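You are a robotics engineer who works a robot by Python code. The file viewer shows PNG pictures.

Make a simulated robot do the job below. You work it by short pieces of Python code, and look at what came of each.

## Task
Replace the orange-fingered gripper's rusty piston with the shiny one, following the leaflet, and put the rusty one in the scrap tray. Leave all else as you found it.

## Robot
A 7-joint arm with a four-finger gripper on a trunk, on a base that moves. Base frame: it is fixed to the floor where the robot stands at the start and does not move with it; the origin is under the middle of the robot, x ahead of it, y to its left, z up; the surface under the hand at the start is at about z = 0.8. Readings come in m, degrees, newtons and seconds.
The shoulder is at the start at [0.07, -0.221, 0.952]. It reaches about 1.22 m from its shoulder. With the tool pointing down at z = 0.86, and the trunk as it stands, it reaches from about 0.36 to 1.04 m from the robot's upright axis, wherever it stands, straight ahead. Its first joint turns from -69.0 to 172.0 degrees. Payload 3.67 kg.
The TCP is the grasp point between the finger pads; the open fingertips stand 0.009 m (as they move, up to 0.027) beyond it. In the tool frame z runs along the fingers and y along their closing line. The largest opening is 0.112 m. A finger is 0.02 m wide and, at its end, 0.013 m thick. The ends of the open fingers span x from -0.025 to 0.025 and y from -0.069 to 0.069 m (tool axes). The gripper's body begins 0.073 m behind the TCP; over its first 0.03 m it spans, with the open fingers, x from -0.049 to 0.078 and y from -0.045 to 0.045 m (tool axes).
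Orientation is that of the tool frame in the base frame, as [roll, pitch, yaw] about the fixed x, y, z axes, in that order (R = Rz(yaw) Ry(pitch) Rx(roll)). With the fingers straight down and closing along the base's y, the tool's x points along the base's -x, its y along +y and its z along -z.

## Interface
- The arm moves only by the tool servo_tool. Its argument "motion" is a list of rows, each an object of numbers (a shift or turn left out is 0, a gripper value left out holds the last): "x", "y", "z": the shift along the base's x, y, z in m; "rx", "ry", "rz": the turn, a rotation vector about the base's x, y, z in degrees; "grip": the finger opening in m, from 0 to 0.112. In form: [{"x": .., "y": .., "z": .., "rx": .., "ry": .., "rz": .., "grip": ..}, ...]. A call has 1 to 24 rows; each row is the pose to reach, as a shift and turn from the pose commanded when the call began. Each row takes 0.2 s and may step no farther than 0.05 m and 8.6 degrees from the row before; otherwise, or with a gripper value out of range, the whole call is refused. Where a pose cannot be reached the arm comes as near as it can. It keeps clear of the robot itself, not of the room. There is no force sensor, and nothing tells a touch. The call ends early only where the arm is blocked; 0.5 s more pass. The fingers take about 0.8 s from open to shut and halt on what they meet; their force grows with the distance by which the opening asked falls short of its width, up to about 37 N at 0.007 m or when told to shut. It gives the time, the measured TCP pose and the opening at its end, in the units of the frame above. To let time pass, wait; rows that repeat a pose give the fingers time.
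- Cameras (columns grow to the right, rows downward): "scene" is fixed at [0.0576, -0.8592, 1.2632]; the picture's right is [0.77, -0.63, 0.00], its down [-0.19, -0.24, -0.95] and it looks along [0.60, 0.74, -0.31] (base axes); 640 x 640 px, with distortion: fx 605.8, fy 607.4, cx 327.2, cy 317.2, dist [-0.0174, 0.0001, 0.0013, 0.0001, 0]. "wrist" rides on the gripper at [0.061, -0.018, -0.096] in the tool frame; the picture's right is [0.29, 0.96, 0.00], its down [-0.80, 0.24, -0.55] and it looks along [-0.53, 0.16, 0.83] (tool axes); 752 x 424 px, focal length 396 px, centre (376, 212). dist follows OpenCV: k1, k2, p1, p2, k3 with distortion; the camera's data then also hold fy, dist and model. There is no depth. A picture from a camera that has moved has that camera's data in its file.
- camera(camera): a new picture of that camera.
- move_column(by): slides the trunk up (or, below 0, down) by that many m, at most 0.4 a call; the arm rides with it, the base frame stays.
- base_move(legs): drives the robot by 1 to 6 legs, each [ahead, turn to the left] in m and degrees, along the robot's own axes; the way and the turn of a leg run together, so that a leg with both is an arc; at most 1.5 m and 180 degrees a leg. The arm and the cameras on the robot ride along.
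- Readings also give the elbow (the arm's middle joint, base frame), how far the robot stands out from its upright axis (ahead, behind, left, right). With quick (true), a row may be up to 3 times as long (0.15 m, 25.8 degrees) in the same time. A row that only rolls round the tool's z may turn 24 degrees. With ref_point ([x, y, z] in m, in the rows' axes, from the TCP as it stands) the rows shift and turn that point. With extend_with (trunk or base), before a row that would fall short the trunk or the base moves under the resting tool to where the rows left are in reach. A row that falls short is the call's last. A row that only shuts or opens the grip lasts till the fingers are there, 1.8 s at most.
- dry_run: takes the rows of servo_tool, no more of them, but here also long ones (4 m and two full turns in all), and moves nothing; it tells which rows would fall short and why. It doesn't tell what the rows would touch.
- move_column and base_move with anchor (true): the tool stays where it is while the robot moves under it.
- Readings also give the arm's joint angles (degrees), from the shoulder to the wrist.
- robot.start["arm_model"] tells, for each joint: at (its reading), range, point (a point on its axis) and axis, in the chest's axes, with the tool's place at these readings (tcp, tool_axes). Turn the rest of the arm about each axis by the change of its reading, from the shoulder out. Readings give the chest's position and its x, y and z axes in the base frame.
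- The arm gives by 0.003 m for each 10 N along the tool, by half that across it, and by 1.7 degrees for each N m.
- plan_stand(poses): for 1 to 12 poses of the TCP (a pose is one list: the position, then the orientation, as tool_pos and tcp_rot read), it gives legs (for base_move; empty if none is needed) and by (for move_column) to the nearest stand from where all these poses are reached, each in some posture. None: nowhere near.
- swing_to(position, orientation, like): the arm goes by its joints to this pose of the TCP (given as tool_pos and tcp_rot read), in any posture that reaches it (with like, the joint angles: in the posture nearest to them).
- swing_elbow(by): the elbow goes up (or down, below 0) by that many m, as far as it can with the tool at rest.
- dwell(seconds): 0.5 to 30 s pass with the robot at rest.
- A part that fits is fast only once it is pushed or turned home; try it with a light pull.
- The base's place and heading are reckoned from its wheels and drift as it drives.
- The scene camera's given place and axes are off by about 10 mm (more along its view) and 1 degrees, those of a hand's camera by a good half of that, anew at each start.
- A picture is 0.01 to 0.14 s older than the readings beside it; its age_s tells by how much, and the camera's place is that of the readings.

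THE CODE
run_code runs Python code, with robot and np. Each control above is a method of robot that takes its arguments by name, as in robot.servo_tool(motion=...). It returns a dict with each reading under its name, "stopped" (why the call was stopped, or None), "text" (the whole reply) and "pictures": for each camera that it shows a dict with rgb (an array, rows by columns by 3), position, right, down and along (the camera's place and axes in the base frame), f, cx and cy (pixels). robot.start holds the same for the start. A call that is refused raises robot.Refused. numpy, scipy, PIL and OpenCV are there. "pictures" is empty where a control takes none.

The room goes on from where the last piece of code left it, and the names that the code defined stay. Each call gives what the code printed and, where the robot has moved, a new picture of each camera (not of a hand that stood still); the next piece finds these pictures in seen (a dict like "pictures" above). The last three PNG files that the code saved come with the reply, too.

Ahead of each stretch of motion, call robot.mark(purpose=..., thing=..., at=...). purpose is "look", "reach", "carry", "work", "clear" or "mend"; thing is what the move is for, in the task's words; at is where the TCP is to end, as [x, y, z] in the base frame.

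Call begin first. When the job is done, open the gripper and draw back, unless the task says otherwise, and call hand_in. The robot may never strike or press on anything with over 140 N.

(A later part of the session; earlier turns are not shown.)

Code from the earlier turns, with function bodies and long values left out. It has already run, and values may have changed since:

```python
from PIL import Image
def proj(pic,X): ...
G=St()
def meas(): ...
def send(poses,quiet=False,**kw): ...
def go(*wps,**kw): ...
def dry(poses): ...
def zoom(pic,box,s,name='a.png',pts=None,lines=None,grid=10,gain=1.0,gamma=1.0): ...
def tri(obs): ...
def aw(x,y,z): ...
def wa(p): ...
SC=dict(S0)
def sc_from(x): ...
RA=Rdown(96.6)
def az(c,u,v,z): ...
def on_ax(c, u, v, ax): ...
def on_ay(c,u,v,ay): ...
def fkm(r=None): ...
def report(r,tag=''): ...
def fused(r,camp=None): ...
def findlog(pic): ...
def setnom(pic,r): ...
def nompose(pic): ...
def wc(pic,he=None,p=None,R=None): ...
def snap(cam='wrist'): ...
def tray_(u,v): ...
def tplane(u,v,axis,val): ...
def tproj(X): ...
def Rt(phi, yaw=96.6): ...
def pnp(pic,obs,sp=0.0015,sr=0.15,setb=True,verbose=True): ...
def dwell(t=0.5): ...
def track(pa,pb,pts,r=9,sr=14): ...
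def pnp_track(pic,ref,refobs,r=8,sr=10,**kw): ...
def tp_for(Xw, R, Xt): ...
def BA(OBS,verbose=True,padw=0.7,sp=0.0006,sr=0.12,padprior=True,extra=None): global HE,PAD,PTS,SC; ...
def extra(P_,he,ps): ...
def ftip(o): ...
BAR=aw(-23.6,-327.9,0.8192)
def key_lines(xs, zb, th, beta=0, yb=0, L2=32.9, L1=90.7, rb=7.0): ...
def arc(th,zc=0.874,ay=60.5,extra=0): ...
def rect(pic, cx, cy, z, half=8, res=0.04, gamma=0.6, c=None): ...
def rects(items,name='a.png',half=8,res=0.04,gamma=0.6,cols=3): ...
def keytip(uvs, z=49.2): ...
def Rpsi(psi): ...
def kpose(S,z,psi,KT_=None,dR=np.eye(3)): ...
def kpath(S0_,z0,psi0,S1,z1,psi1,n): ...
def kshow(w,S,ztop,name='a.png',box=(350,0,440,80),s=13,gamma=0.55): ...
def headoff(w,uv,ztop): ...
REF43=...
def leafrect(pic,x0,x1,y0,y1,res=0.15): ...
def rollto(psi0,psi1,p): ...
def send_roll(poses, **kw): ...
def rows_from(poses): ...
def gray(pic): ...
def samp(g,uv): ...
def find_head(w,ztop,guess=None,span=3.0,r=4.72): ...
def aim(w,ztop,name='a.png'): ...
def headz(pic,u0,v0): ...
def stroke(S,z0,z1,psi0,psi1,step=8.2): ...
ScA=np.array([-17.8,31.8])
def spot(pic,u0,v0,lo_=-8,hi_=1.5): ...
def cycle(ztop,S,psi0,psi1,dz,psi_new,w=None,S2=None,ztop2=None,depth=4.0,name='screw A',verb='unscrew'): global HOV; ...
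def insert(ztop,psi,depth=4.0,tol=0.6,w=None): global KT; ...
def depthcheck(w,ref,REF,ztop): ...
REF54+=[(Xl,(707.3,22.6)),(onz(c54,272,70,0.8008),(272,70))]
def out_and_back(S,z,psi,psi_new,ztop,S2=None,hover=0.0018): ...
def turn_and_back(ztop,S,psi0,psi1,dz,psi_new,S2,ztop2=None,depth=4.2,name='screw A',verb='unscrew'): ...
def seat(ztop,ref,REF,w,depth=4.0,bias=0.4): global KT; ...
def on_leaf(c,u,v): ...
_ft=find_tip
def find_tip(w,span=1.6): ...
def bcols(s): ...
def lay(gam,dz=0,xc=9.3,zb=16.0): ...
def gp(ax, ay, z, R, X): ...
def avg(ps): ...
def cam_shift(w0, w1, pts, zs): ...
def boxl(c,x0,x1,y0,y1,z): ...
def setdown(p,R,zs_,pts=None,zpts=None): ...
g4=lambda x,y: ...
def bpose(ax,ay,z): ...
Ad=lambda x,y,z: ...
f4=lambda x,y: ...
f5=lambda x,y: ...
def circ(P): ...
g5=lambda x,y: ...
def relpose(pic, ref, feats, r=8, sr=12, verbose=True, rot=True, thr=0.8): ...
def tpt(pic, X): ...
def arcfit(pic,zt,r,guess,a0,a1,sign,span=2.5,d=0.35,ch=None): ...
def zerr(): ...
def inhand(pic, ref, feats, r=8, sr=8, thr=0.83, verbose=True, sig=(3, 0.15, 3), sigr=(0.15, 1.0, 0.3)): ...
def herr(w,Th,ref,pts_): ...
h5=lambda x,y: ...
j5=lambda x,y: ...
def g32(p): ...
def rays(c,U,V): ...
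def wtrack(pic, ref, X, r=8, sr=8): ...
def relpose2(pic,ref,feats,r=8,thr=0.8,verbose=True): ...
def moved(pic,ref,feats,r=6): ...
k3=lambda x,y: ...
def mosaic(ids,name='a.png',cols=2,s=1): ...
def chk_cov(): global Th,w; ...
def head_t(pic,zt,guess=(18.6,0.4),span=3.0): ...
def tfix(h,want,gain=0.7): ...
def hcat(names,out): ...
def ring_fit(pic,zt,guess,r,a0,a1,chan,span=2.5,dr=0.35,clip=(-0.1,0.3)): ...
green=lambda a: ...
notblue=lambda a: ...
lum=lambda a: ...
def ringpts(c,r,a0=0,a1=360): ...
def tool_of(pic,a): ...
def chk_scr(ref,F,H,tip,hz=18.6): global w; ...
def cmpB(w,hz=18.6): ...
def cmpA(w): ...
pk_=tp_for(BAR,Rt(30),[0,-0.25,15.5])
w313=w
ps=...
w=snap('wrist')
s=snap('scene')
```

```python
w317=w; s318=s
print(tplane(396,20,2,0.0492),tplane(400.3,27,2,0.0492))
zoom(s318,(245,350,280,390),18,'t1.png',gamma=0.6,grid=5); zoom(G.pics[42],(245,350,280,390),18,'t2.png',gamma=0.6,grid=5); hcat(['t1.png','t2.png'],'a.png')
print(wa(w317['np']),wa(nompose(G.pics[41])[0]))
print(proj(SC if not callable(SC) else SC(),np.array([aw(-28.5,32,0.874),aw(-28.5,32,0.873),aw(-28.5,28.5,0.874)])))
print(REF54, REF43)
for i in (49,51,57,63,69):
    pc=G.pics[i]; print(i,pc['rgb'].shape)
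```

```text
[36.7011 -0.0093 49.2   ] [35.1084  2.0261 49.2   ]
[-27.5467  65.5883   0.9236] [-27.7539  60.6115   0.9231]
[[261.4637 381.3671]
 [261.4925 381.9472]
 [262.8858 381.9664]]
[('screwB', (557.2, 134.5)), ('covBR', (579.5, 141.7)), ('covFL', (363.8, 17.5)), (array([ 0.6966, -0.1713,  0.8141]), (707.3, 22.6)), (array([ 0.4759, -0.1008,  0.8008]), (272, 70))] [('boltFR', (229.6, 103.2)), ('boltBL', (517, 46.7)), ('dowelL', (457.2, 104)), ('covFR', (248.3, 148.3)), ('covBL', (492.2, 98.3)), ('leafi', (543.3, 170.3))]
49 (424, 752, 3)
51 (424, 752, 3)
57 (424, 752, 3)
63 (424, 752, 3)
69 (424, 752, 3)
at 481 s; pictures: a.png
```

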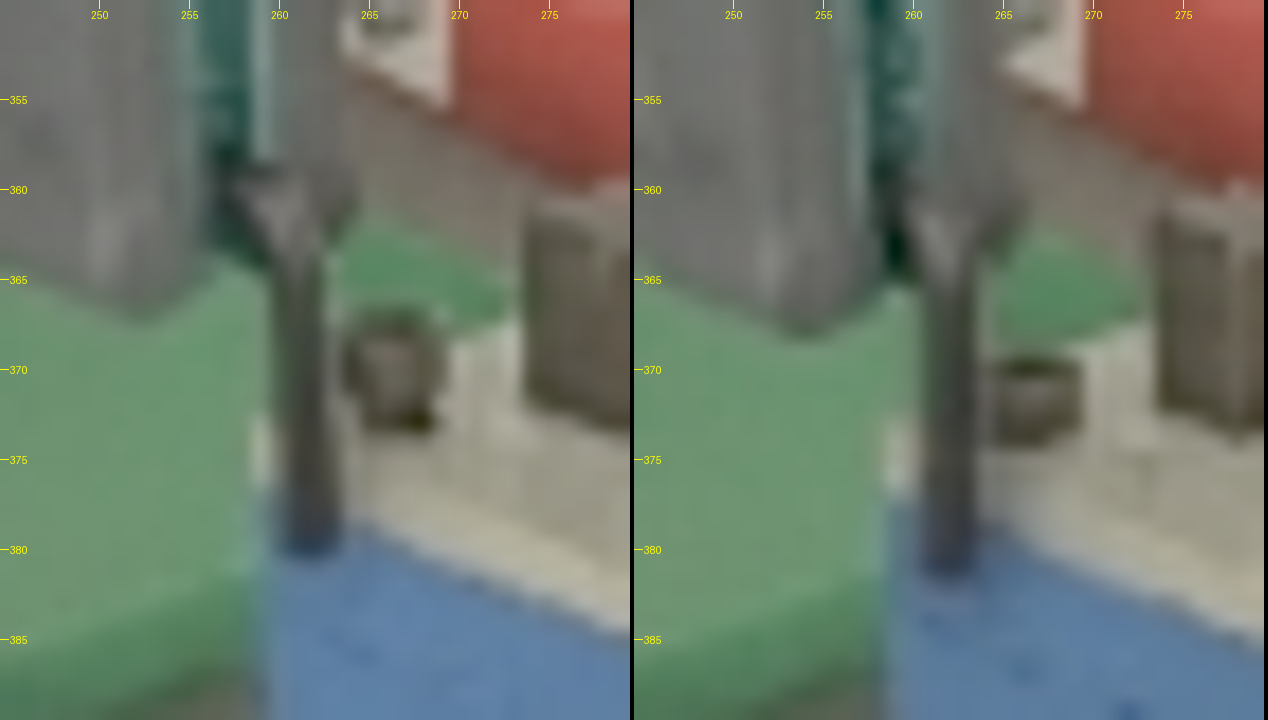

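```python
KT=np.array([33.9,0.0,48.8])
t0=wa(G.p+G.R@KT/1000); print(t0)
SAn=(-17.3,31.8); ZL=0.8935
robot.mark(purpose='reach',thing='screw with the hex key',at=kpose(SAn,ZL-0.004,224)[0].tolist())
poses=kpath(t0,t0[2],90,(-30.5,t0[1]),0.886,94,1)+kpath((-30.5,t0[1]),0.886,94,(-30,t0[1]),0.902,110,2)+kpath((-30,t0[1]),0.902,110,SAn,0.903,206,12)+kpath(SAn,0.903,206,SAn,0.900,224,3)+kpath(SAn,0.900,224,SAn,ZL+0.002,224,3)
print(len(poses)); r_=dry(poses)
if 'every row' in r_['text']:
    send(poses); w=snap('wrist'); dw,h,t=aim(w,ZL,'b.png')
    cA=tpt(w,h); rects([(w317,-17.2,31.9,ZL,44),(w,cA[0],cA[1],ZL,44)],'c.png',half=6,res=0.03,gamma=0.5)
    zoom(w,(0,0,752,424),2,'a.png',grid=50)
```

```text
[-27.7     31.1      0.8744]
21
every row is in reach
 t 485.6 cmd [-41.6856, 8.2511, 0.9443] errMeas [ 0.8 -1.2  0.1] errFK [ 0.1  0.6 -1.6] rot [ 0.1 -0.1 -0.1] open 0.0049 J [120.4, 47.6, 71.2, 130.8, -71.9, -80.3, -152.2] chestz 1.0533 
pic 319 wrist
head [34.   -0.65 50.43] 0.25 tip [34.14  0.12 48.8 ] 0.45 offset tool [-0.14 -0.77]
at 486 s; pictures: scene, wrist, b.png, c.png, a.png
```

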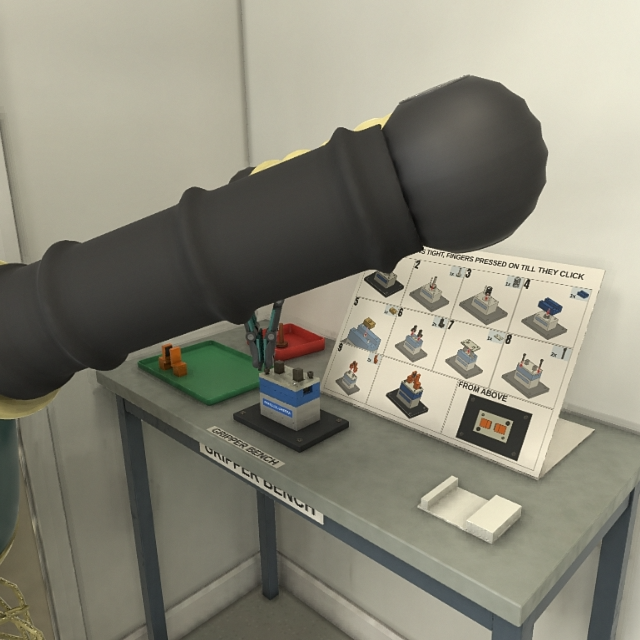

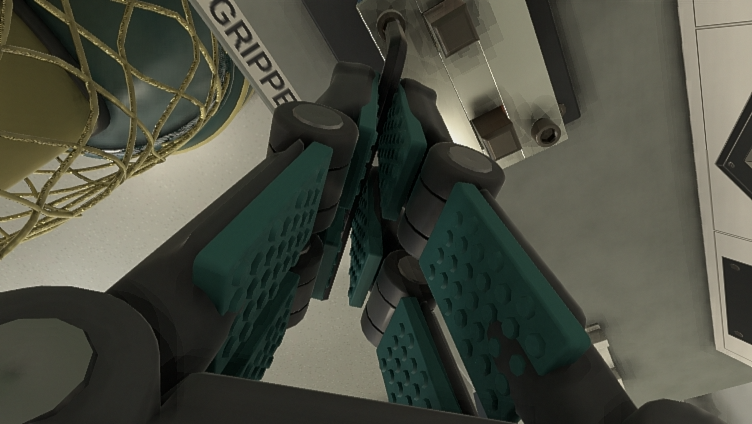

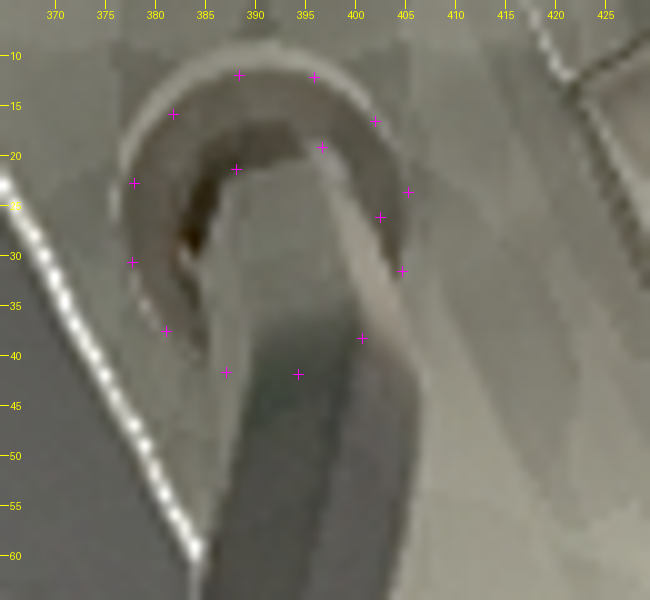

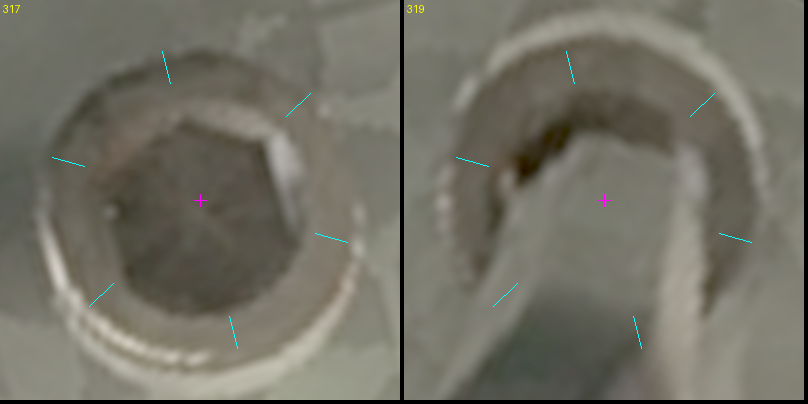

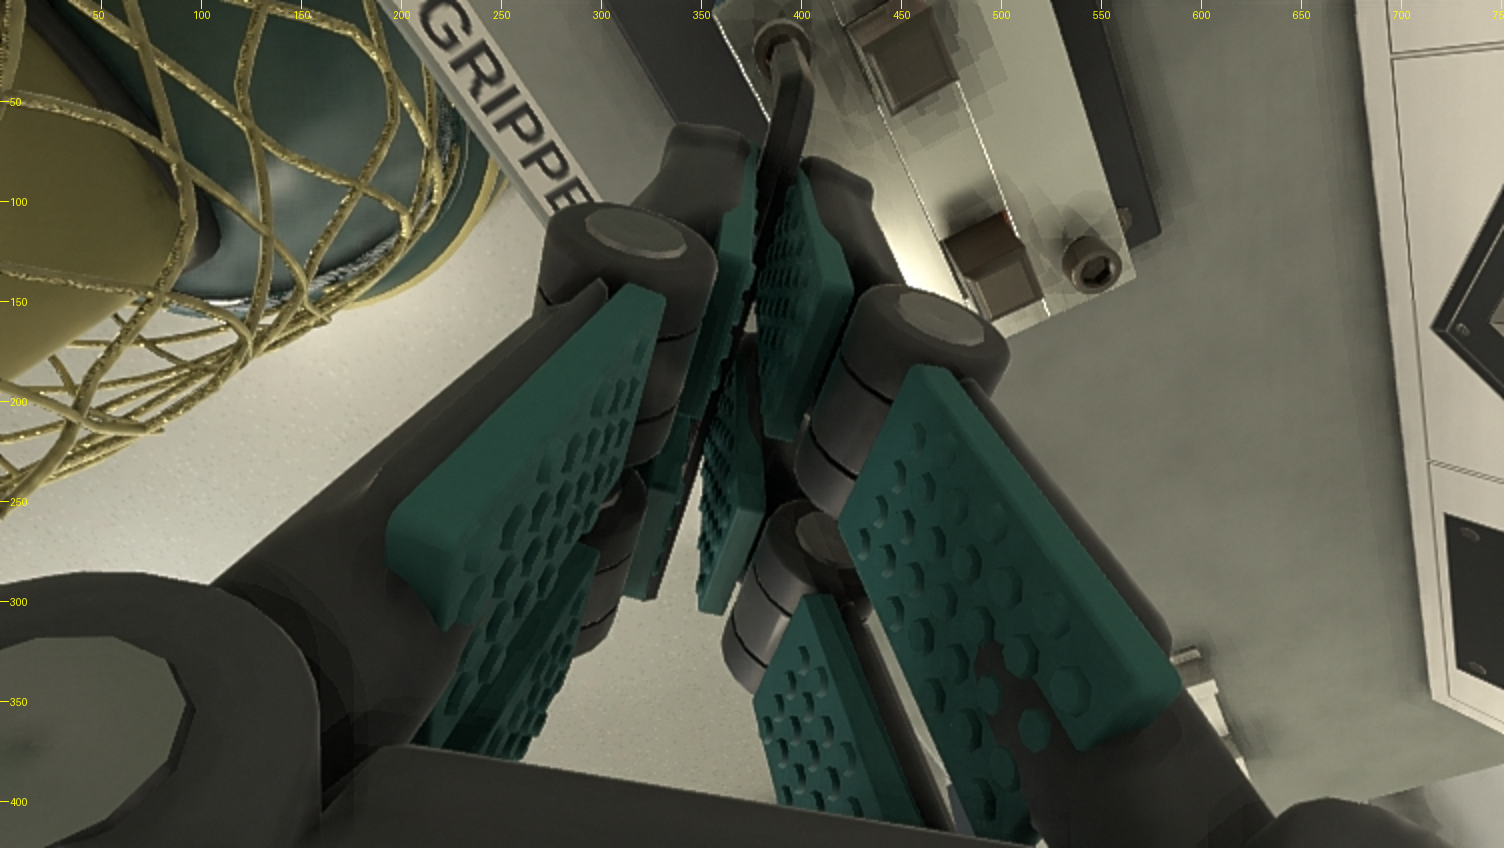

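```python
w319=w
FA224=[((228,15),0.8006),((243,42),0.8006),((257,62),0.8006),((272,85),0.8006),((578,116),0.812),((567,137),0.884),((716,163),0.822),((731,165),0.83),((723,258),0.814),((734,268),0.82),((714,231),0.808),((696,27),0.808),((446,55),0.903),((500,160),0.903)]
def kdepth(w,ref,F,ztop):
    relpose2(w,ref,F); tp_=tpt(w,KT); print('tip',tp_.round(4),'depth',round((ztop-tp_[2])*1000,2),'zerr',np.round(zerr(),1)); return (ztop-tp_[2])*1000
def kdown(off,ztop,depth=4.0,gain=0.8):
    dw_=G.R@np.array([off[0],off[1],0])/1000*gain; p_=G.p+dw_
    p1=p_.copy(); p1[2]=ztop+(KT[2]+0.6)/1000; p2=p_.copy(); p2[2]=ztop+(KT[2]-depth)/1000
    go(dict(p=p1,n=1),dict(p=p2,n=4))
KT=np.array([33.85,-0.2,48.8])
robot.mark(purpose='work',thing='screw: seat the hex key',at=kpose(SAn,ZL-0.004,224)[0].tolist())
kdown((0.1,-0.65),ZL)
w=snap('wrist'); d=kdepth(w,w319,FA224,ZL)
zoom(w,(365,5,430,65),10,'b.png',gamma=0.55,grid=5)
```

```text
t 486.9 cmd [-41.9893, 8.6807, 0.9383] errMeas [ 0.6  1.2 -0.2] errFK [ 0.1  0.7 -0.6] rot [ 0.3 -0.2 -0.1] open 0.0049 J [120.1, 47.6, 70.9, 131.0, -72.4, -79.8, -152.0] chestz 1.0533 
pic 320 wrist
rel2 320 to 319 dA [-0.39  0.33 -5.37] drot [ 0.08 -0.04  0.03] match [1.   0.99 0.99 0.99 0.99 0.93 1.   0.91 0.99 0.98 0.91 0.92 0.92 0.91] res [0.1 0.  0.  0.  0.1 0.3 0.1 0.2 0.1 0.1 0.1 0.1 0.1 0.2]
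tip [-17.4627  32.2291   0.8899] depth 3.59 zerr [-0.2 -0.6]
at 487 s; pictures: scene, wrist, b.png
```

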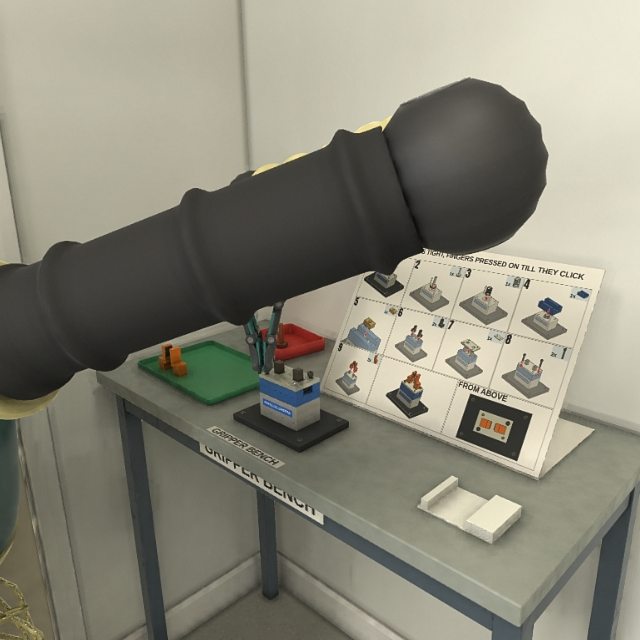

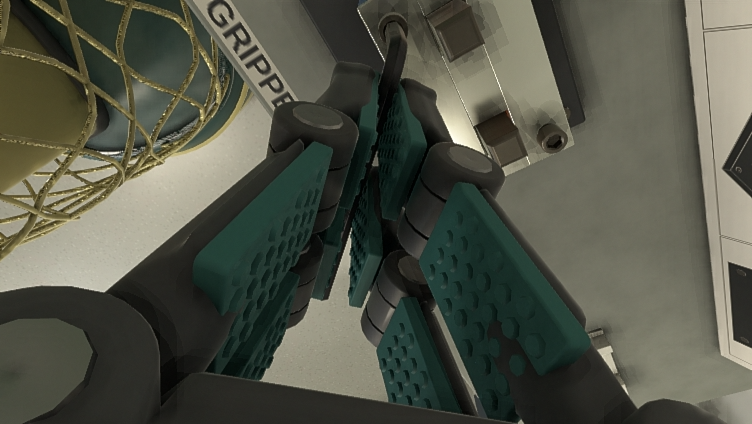

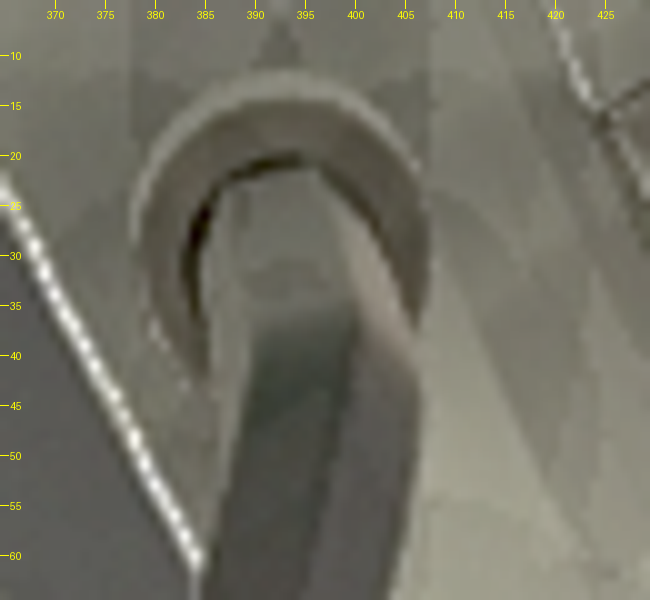

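```python
robot.mark(purpose='work',thing='screw: tighten with the hex key',at=kpose(ScA,ZL-0.0053,-138)[0].tolist())
w=stroke(ScA,ZL-0.0044,ZL-0.0054,224,-138)
s=snap('scene'); wA1=w
zoom(w,(365,5,430,65),10,'b.png',gamma=0.55,grid=5)
zoom(s,(250,355,325,395),14,'t1.png',gamma=0.7); zoom(G.pics[316],(250,355,325,395),14,'t2.png',gamma=0.7)
def vcat(names,out):
    import os
    ims=[Image.open(n).copy() for n in names]; im=Image.new('RGB',(max(i.width for i in ims),sum(i.height+4 for i in ims))); y=0
    for i in ims: im.paste(i,(0,y)); y+=i.height+4
    for n in names: os.remove(n)
    im.save(out)
vcat(['t1.png','t2.png'],'c.png'); print(zerr())
```

```text
t 496.8 cmd [-42.8216, 9.0013, 0.9369] errMeas [ 0.8 -0.2  0.3] errFK [0.1 1.1 1.5] rot [-0.3 -0.   0.2] open 0.0049 J [162.4, 4.6, 16.4, 131.0, -16.8, -34.4, 159.6] chestz 1.0521 
pic 321 wrist
pic 322 scene
(np.float64(0.300000000000078), np.float64(1.493305739658779))
at 497 s; pictures: scene, wrist, b.png, c.png
```

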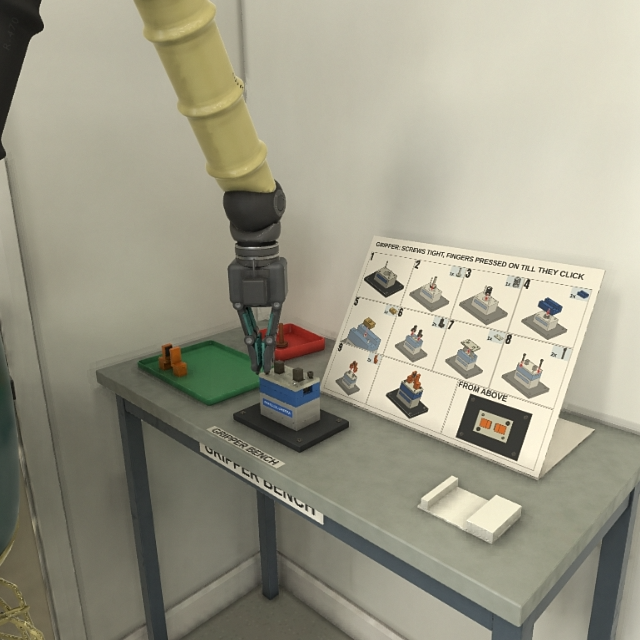

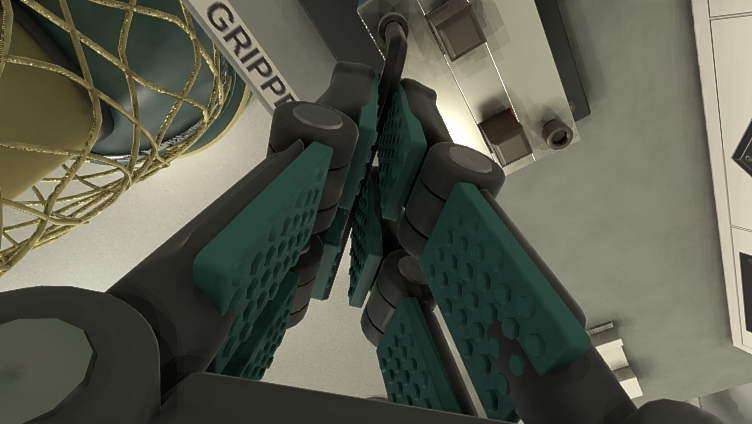

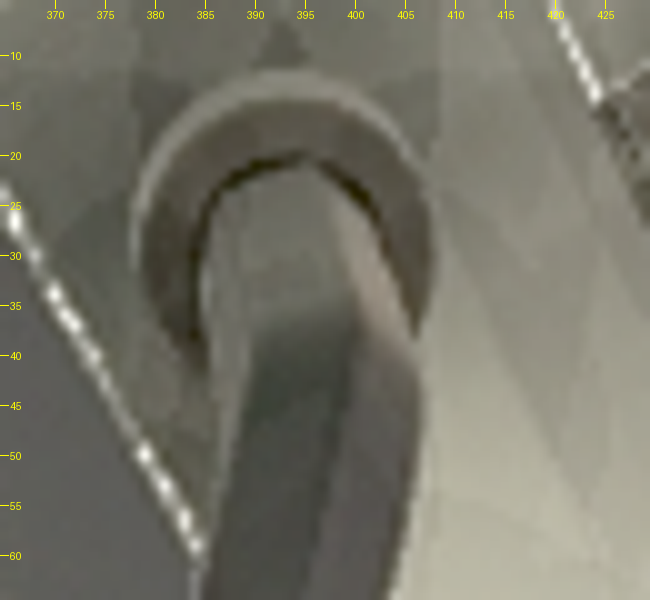

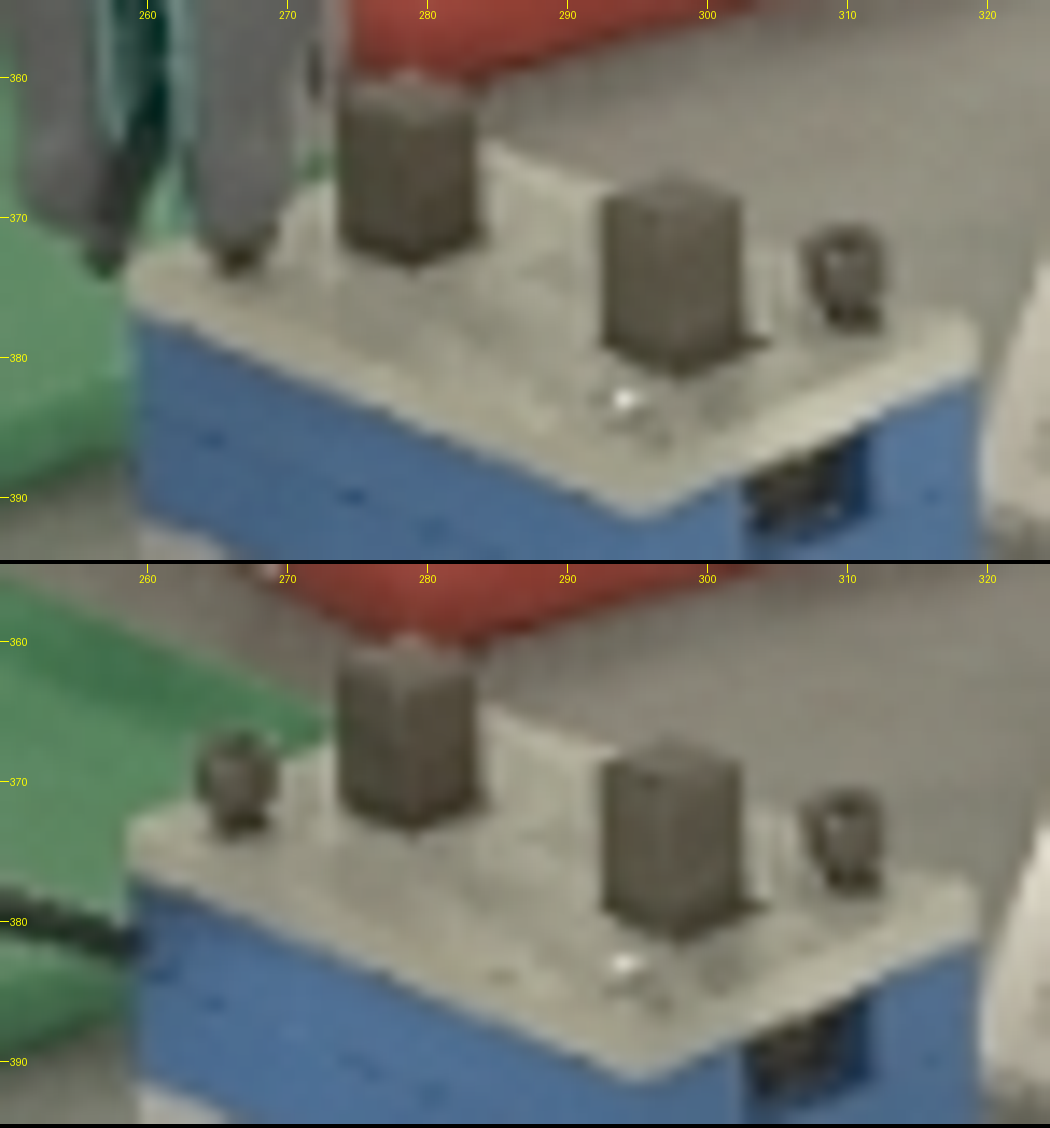

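```python
kdepth(wA1,w319,FA224,ZL)
for pc in (w319,G.pics[320],wA1):
    for zt_ in (0.8935,0.8925):
        p_=pc.get('bp',pc['np']); h_,s_=find_head(pc,zt_-(p_[2]-pc['np'][2]),(34,-0.3),1.5); print(pc['id'],zt_,h_.round(2),round(s_,3),tpt(pc,h_).round(4))
for i in (57,58,59,63,64,65): 
    pc=G.pics[i]; print(i,pc['rgb'].shape,wa(nompose(pc)[0]).round(4) if pc['rgb'].shape[0]==424 else '')
```

```text
rel2 321 to 319 dA [-1.23  1.53 -6.5 ] drot [-0.52  0.06 -1.66] match [0.99 0.99 0.99 0.99 0.99 0.84 0.99 0.72 0.99 0.84 0.91 0.95 0.84 0.72] res [0.1 0.  0.  0.  0.1 0.4 0.2 0.1 3.  0.1 0.  0.2]
tip [-17.7004  32.1996   0.8885] depth 5.0 zerr [0.3 1.5]
319 0.8935 [34.   -0.65 50.43] 0.248 [-17.2917  32.2597   0.8936]
319 0.8925 [33.9  -0.55 51.43] 0.247 [-17.2926  32.121    0.8926]
320 0.8935 [33.8  -0.4  45.06] 0.264 [-17.6469  32.3236   0.8937]
320 0.8925 [34.05 -0.2  46.06] 0.267 [-17.3256  32.3568   0.8927]
321 0.8935 [34.3  -0.45 43.93] 0.269 [-17.5385  32.7185   0.8934]
321 0.8925 [34.05 -0.3  44.93] 0.269 [-17.6222  32.433    0.8924]
57 (424, 752, 3) [-41.5831  12.3098   0.9353]
58 (424, 752, 3) [-41.6413  10.7734   0.9376]
59 (424, 752, 3) [-43.2597  11.4007   0.9432]
63 (424, 752, 3) [-42.436   11.3066   0.9419]
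64 (424, 752, 3) [-42.0573  11.8563   0.9417]
65 (424, 752, 3) [-39.8697  10.2816   0.9402]
at 497 s; pictures: none, as the robot has not moved
```

```python
KT=np.array([34.0,-0.3,48.8])
def kaim(w,ztop,name='b.png'):
    h,sh=find_head(w,ztop,KT[:2]); t,st=_ft(w,1.2)
    an=np.radians(np.arange(0,360,30))
    zoom(w,(365,5,430,65),10,name,gamma=0.55,grid=5,pts=np.r_[tproj(h+4.72*np.c_[np.cos(an),np.sin(an),0*an]),tproj(KT+2.887*np.array([[.5,-.866,0],[1,0,0],[.5,.866,0]]))])
    print('head',h.round(2),round(sh,2),'tipfinder',t.round(2),round(st,2),'KT',KT,'off',(h-KT)[:2].round(2)); return (h-KT)[:2]
zA=ZL-0.001
robot.mark(purpose='reach',thing='screw with the hex key',at=kpose(SAn,zA-0.004,224)[0].tolist())
SAn=(-17.45,32.1)
w=out_and_back(ScA,ZL-0.0054,-138,224,zA,SAn); off=kaim(w,zA)
s=snap('scene'); zoom(s,(250,355,325,395),14,'c.png',gamma=0.7); print(spot(s,266.3,370,-8,6))
```

```text
t 502.4 cmd [-41.6992, 8.2658, 0.9431] errMeas [-1.1 -0.6 -0.3] errFK [-0.4  0.5 -0.3] rot [ 0.1 -0.2 -0.3] open 0.0049 J [123.0, 47.0, 68.3, 130.9, -71.1, -78.4, -152.6] chestz 1.0526 
pic 323 wrist
head [34.55 -0.1  50.45] 0.26 tipfinder [33.84 -0.5  48.8 ] 0.5 KT [34.  -0.3 48.8] off [0.55 0.2 ]
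pic 324 scene
(np.float64(373.04), [62, 58, 53, 49, 48, 45, 36, 56, 47, 45, 43, 30, 50, 97, 110])
at 502 s; pictures: scene, wrist, b.png, c.png
```

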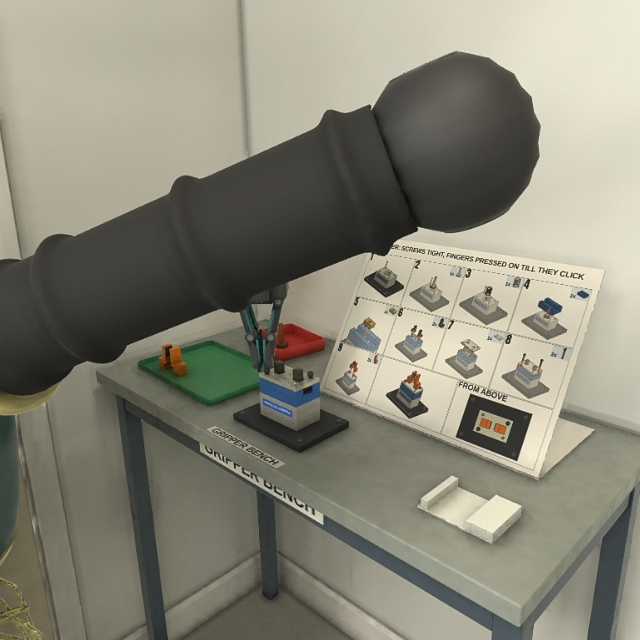

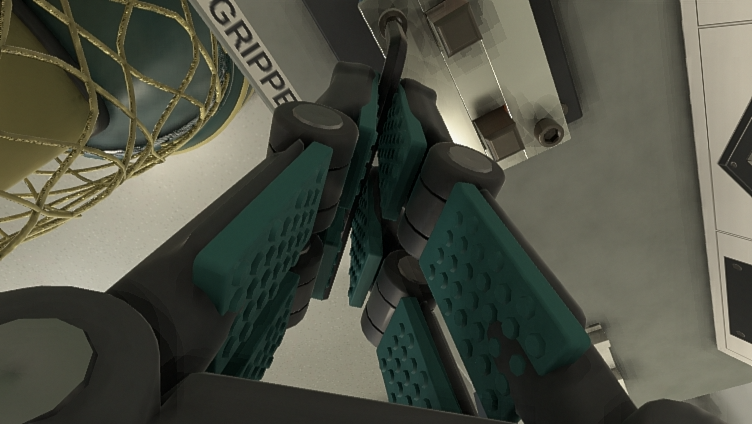

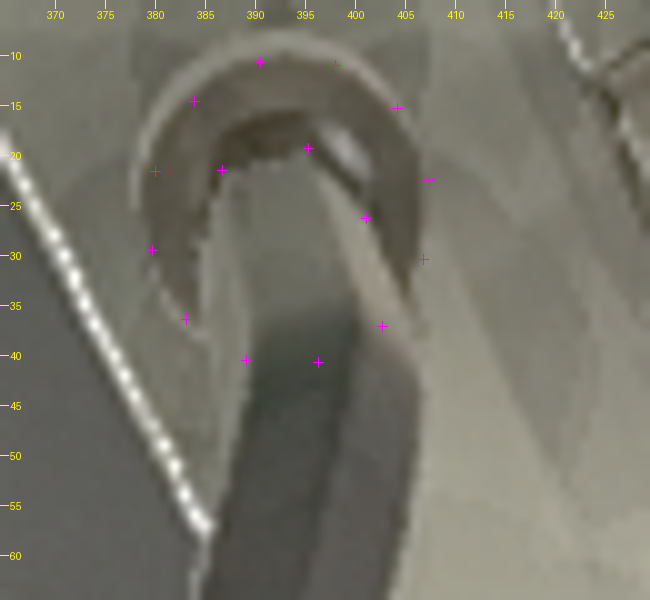

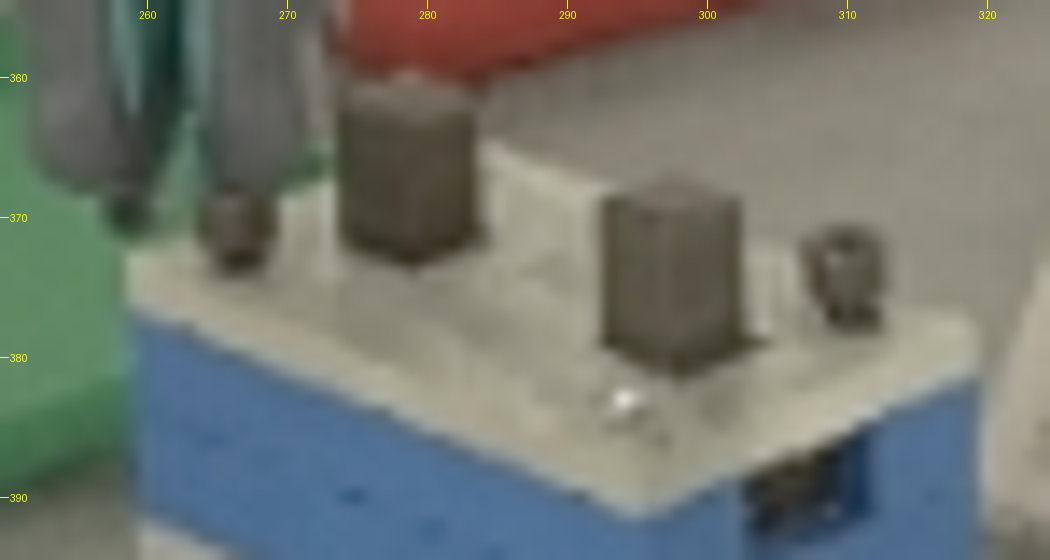

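```python
def seat2(off,ztop,ref,F,S,psi,name):
    global w
    robot.mark(purpose='work',thing=f'{name}: seat the hex key',at=kpose(S,ztop-0.004,psi)[0].tolist())
    kdown(off,ztop); w=snap('wrist'); return kdepth(w,ref,F,ztop)
def turn2(S,ztop,psi0,psi1,name):
    global w
    dz=(psi1-psi0)/360*0.001
    robot.mark(purpose='work',thing=f'{name}: tighten with the hex key',at=kpose(S,ztop+dz-0.0043,psi1)[0].tolist())
    w=stroke(S,ztop-0.0043,ztop+dz-0.0043,psi0,psi1); return ztop+dz
def back2(S,ztop,psi,psi_new,ztop2,S2):
    global w
    robot.mark(purpose='reach',thing='screw with the hex key',at=kpose(S2,ztop2-0.004,psi_new)[0].tolist())
    w=out_and_back(S,ztop-0.0043,psi,psi_new,ztop2,S2); return kaim(w,ztop2)
d=seat2(off,zA,w319,FA224,SAn,224,'screw')
if d>2.6:
    zA=turn2(ScA,zA,224,-138,'screw'); kdepth(w,w319,FA224,zA); zoom(w,(365,5,430,65),10,'a.png',gamma=0.55,grid=5)
    if abs(G.last['opening']-0.0049)<0.0004:
        SAn=(-17.3,32.2)
        off=back2(ScA,zA,-138,224,zA,SAn)
        s=snap('scene'); zoom(s,(250,355,325,395),14,'c.png',gamma=0.7); print(spot(s,266.3,370,-8,6))
```

```text
t 503.8 cmd [-41.2715, 8.4564, 0.9373] errMeas [ 0.5 -0.2  0.3] errFK [-0.   1.3  0.9] rot [ 0.1 -0.2 -0. ] open 0.0049 J [122.7, 46.8, 68.0, 130.9, -71.5, -78.0, -152.7] chestz 1.0526 
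pic 325 wrist
rel2 325 to 319 dA [-0.34  0.43 -6.4 ] drot [-0.06  0.07  0.04] match [0.98 0.99 0.99 0.99 0.99 0.92 0.99 0.77 0.99 1.   0.87 0.9  0.89 0.88] res [0.  0.  0.  0.  0.1 0.4 0.2 0.  0.1 0.2 0.1 0.  0.2]
tip [-17.4626  32.3988   0.8888] depth 3.72 zerr [0.3 0.9]
 t 513.5 cmd [-42.8662, 8.8266, 0.936] errMeas [ 0.3 -0.3  0.1] errFK [0.2 0.7 0.7] rot [0.  0.3 0.1] open 0.0049 J [162.8, 2.3, 14.8, 130.9, -11.5, -33.8, 154.5] chestz 1.0525 
pic 326 wrist
rel2 326 to 319 dA [-1.05  0.99 -7.54] drot [-0.13  0.32 -1.73] match [0.99 0.99 0.99 0.99 0.99 0.87 0.99 0.51 0.99 0.67 0.92 0.96 0.85 0.69] res [0.1 0.  0.  0.1 0.2 0.5 0.2 0.  0.1 0.  0.2]
tip [-17.67    32.145    0.8875] depth 3.99 zerr [0.1 0.7]
 t 519.2 cmd [-41.5492, 8.3658, 0.9421] errMeas [-0.9  0.8 -0.2] errFK [-1.1  1.5  0.2] rot [-0.   0.1 -0.1] open 0.0049 J [123.9, 46.5, 67.2, 130.8, -70.5, -77.8, -153.0] chestz 1.0518 
pic 327 wrist
head [34.    0.35 50.61] 0.27 tipfinder [34.08 -0.1  48.8 ] 0.49 KT [34.  -0.3 48.8] off [0.   0.65]
pic 328 scene
(np.float64(368.9), [61, 58, 52, 50, 49, 48, 44, 27, 58, 48, 43, 32, 50, 91, 108])
at 519 s; pictures: scene, wrist, a.png, b.png, c.png
```

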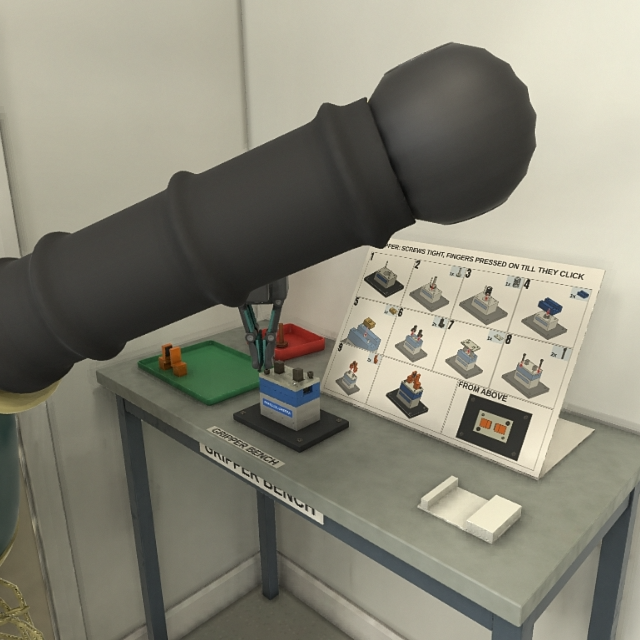

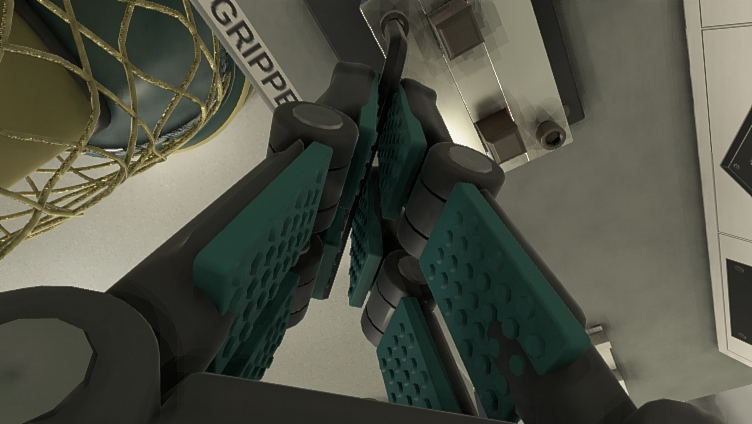

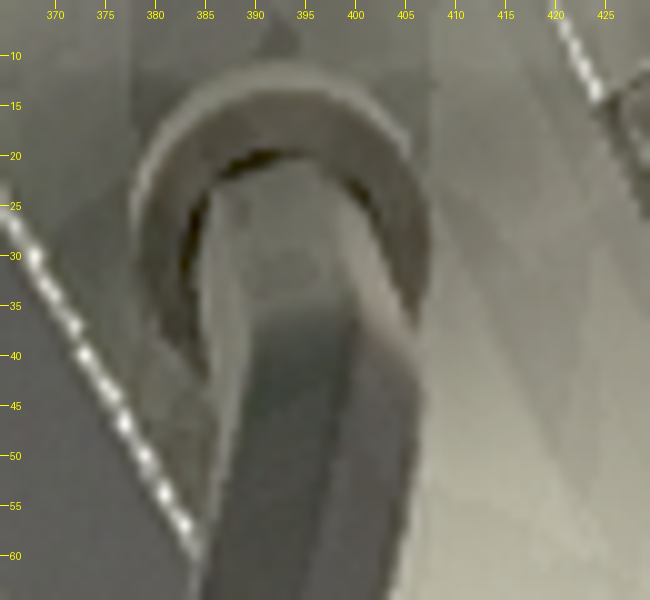

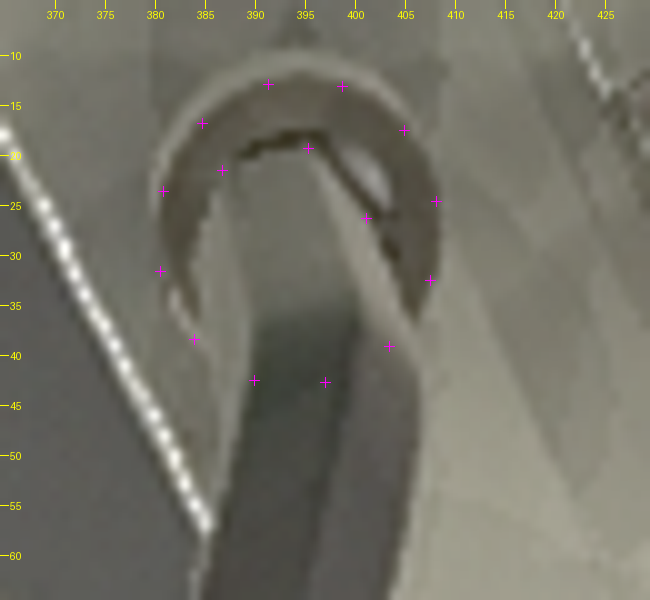

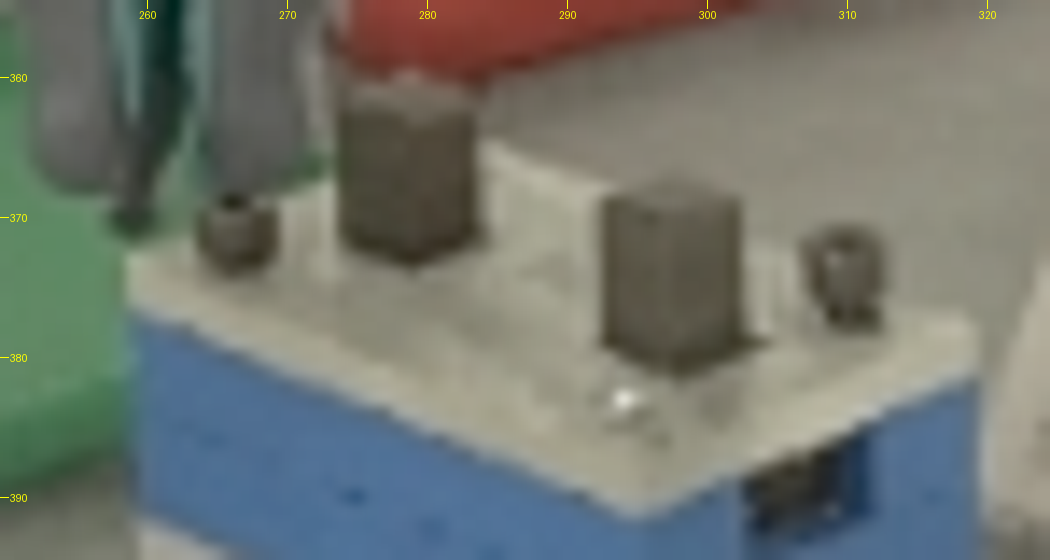

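```python
d=seat2(off,zA,w319,FA224,SAn,224,'screw')
if d>2.6:
    zA=turn2(ScA,zA,224,-138,'screw'); kdepth(w,w319,FA224,zA); zoom(w,(365,5,430,65),10,'a.png',gamma=0.55,grid=5)
    hBc=tpt(w,find_head(w,ZL,tool_of(w,(17.6,-32.2,ZL))[:2],2)[0]); print('B at',hBc)
    rects([(w,hBc[0],hBc[1],ZL,22)],'c.png',half=6,res=0.03,gamma=0.5)
```

```text
t 520.4 cmd [-41.1879, 7.9918, 0.9363] errMeas [-0.2  0.2  0.3] errFK [0.1 1.4 1.2] rot [ 0.   0.2 -0.1] open 0.0049 J [123.0, 46.6, 67.5, 130.7, -71.1, -77.9, -152.9] chestz 1.0518 
pic 329 wrist
rel2 329 to 319 dA [-0.13  0.22 -7.41] drot [-0.14  0.32  0.09] match [1.   0.99 1.   0.99 0.99 0.93 0.99 0.88 0.99 0.99 0.82 0.91 0.89 0.88] res [0.  0.  0.  0.  0.1 0.5 0.1 0.3 0.1 0.3 0.2 0.2 0.1 0.2]
tip [-17.4932  32.1382   0.8876] depth 3.86 zerr [0.3 1.2]
 t 530.3 cmd [-42.8662, 8.8266, 0.935] errMeas [0.  0.9 0.3] errFK [0.3 0.6 0.5] rot [ 0.3 -0.4  0.1] open 0.0049 J [163.2, 1.2, 14.0, 131.3, -9.0, -32.5, 152.0] chestz 1.0529 
pic 330 wrist
rel2 330 to 319 dA [-1.57  0.69 -8.79] drot [ 0.17 -0.23 -1.76] match [0.99 0.99 0.99 0.99 0.99 0.85 0.99 0.61 0.99 0.65 0.97 0.98 0.86 0.59] res [0.1 0.  0.  0.  0.1 0.6 0.3 0.1 0.1 0.  0.2]
tip [-17.7093  32.0764   0.8866] depth 3.88 zerr [0.3 0.5]
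B at [ 17.9857 -31.583    0.8936]
at 530 s; pictures: scene, wrist, a.png, c.png
```

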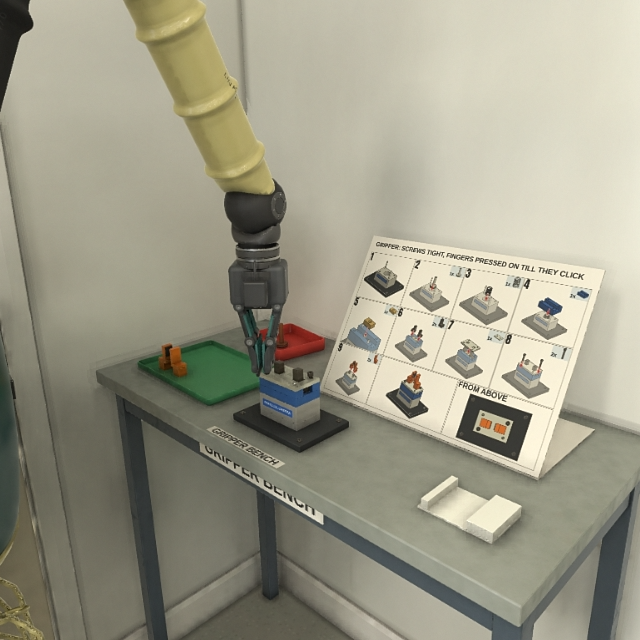

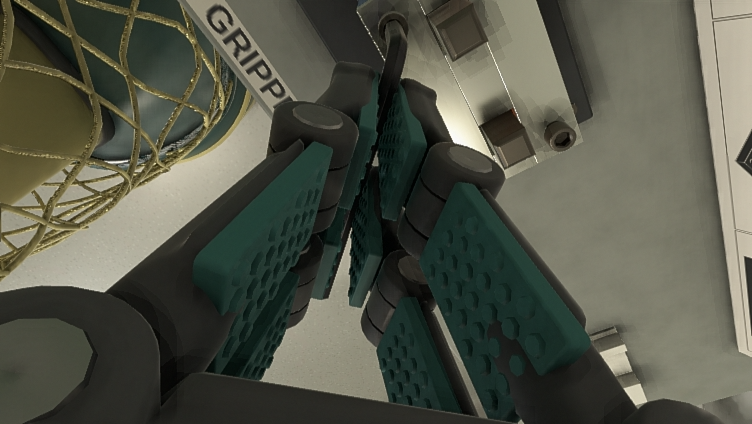

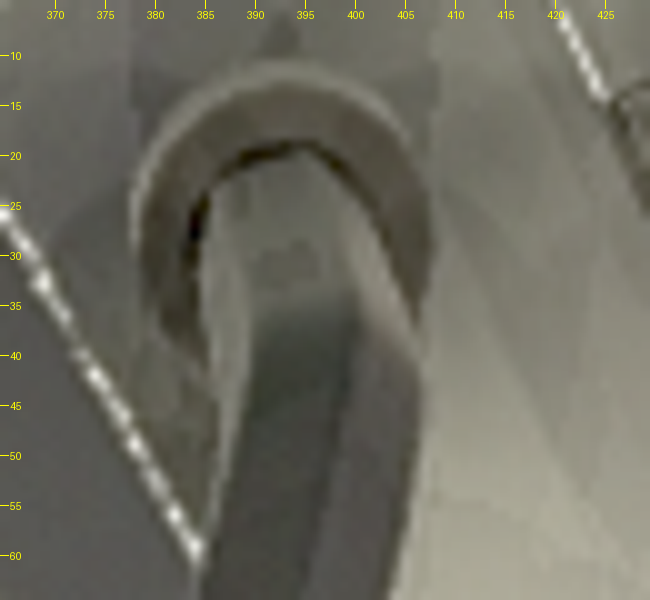

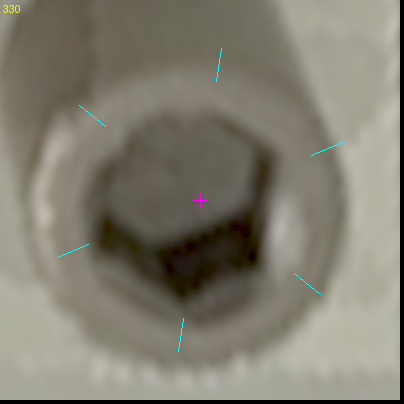

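```python
SBn=(17.7,-32.1); zB=ZL
off=back2(ScA,zA,-138,202,zB,SBn); wB0=w
s=snap('scene'); zoom(s,(250,355,325,395),14,'c.png',gamma=0.7); print(spot(s,266.3,370,-8,6),spot(s,310,374,-8,6))
zoom(w,(0,0,752,424),2,'a.png',grid=50)
```

```text
t 536.2 cmd [-13.7119, -45.1148, 0.9441] errMeas [-1.2 -0.3 -0.1] errFK [-0.6  1.   0.7] rot [-0.  -0.2 -0.1] open 0.0049 J [126.2, 50.8, 63.0, 127.5, -71.0, -78.7, -139.0] chestz 1.0526 
pic 331 wrist
head [34.9  -0.45 50.76] 0.27 tipfinder [34.16 -0.54 48.8 ] 0.5 KT [34.  -0.3 48.8] off [ 0.9  -0.15]
pic 332 scene
(np.float64(369.42), [68, 62, 60, 57, 58, 58, 65, 38, 41, 63, 50, 40, 47, 94, 112]) (np.float64(371.8), [30, 28, 28, 27, 29, 29, 21, 50, 47, 43, 37, 29, 55, 105, 111])
at 536 s; pictures: scene, wrist, b.png, c.png, a.png
```

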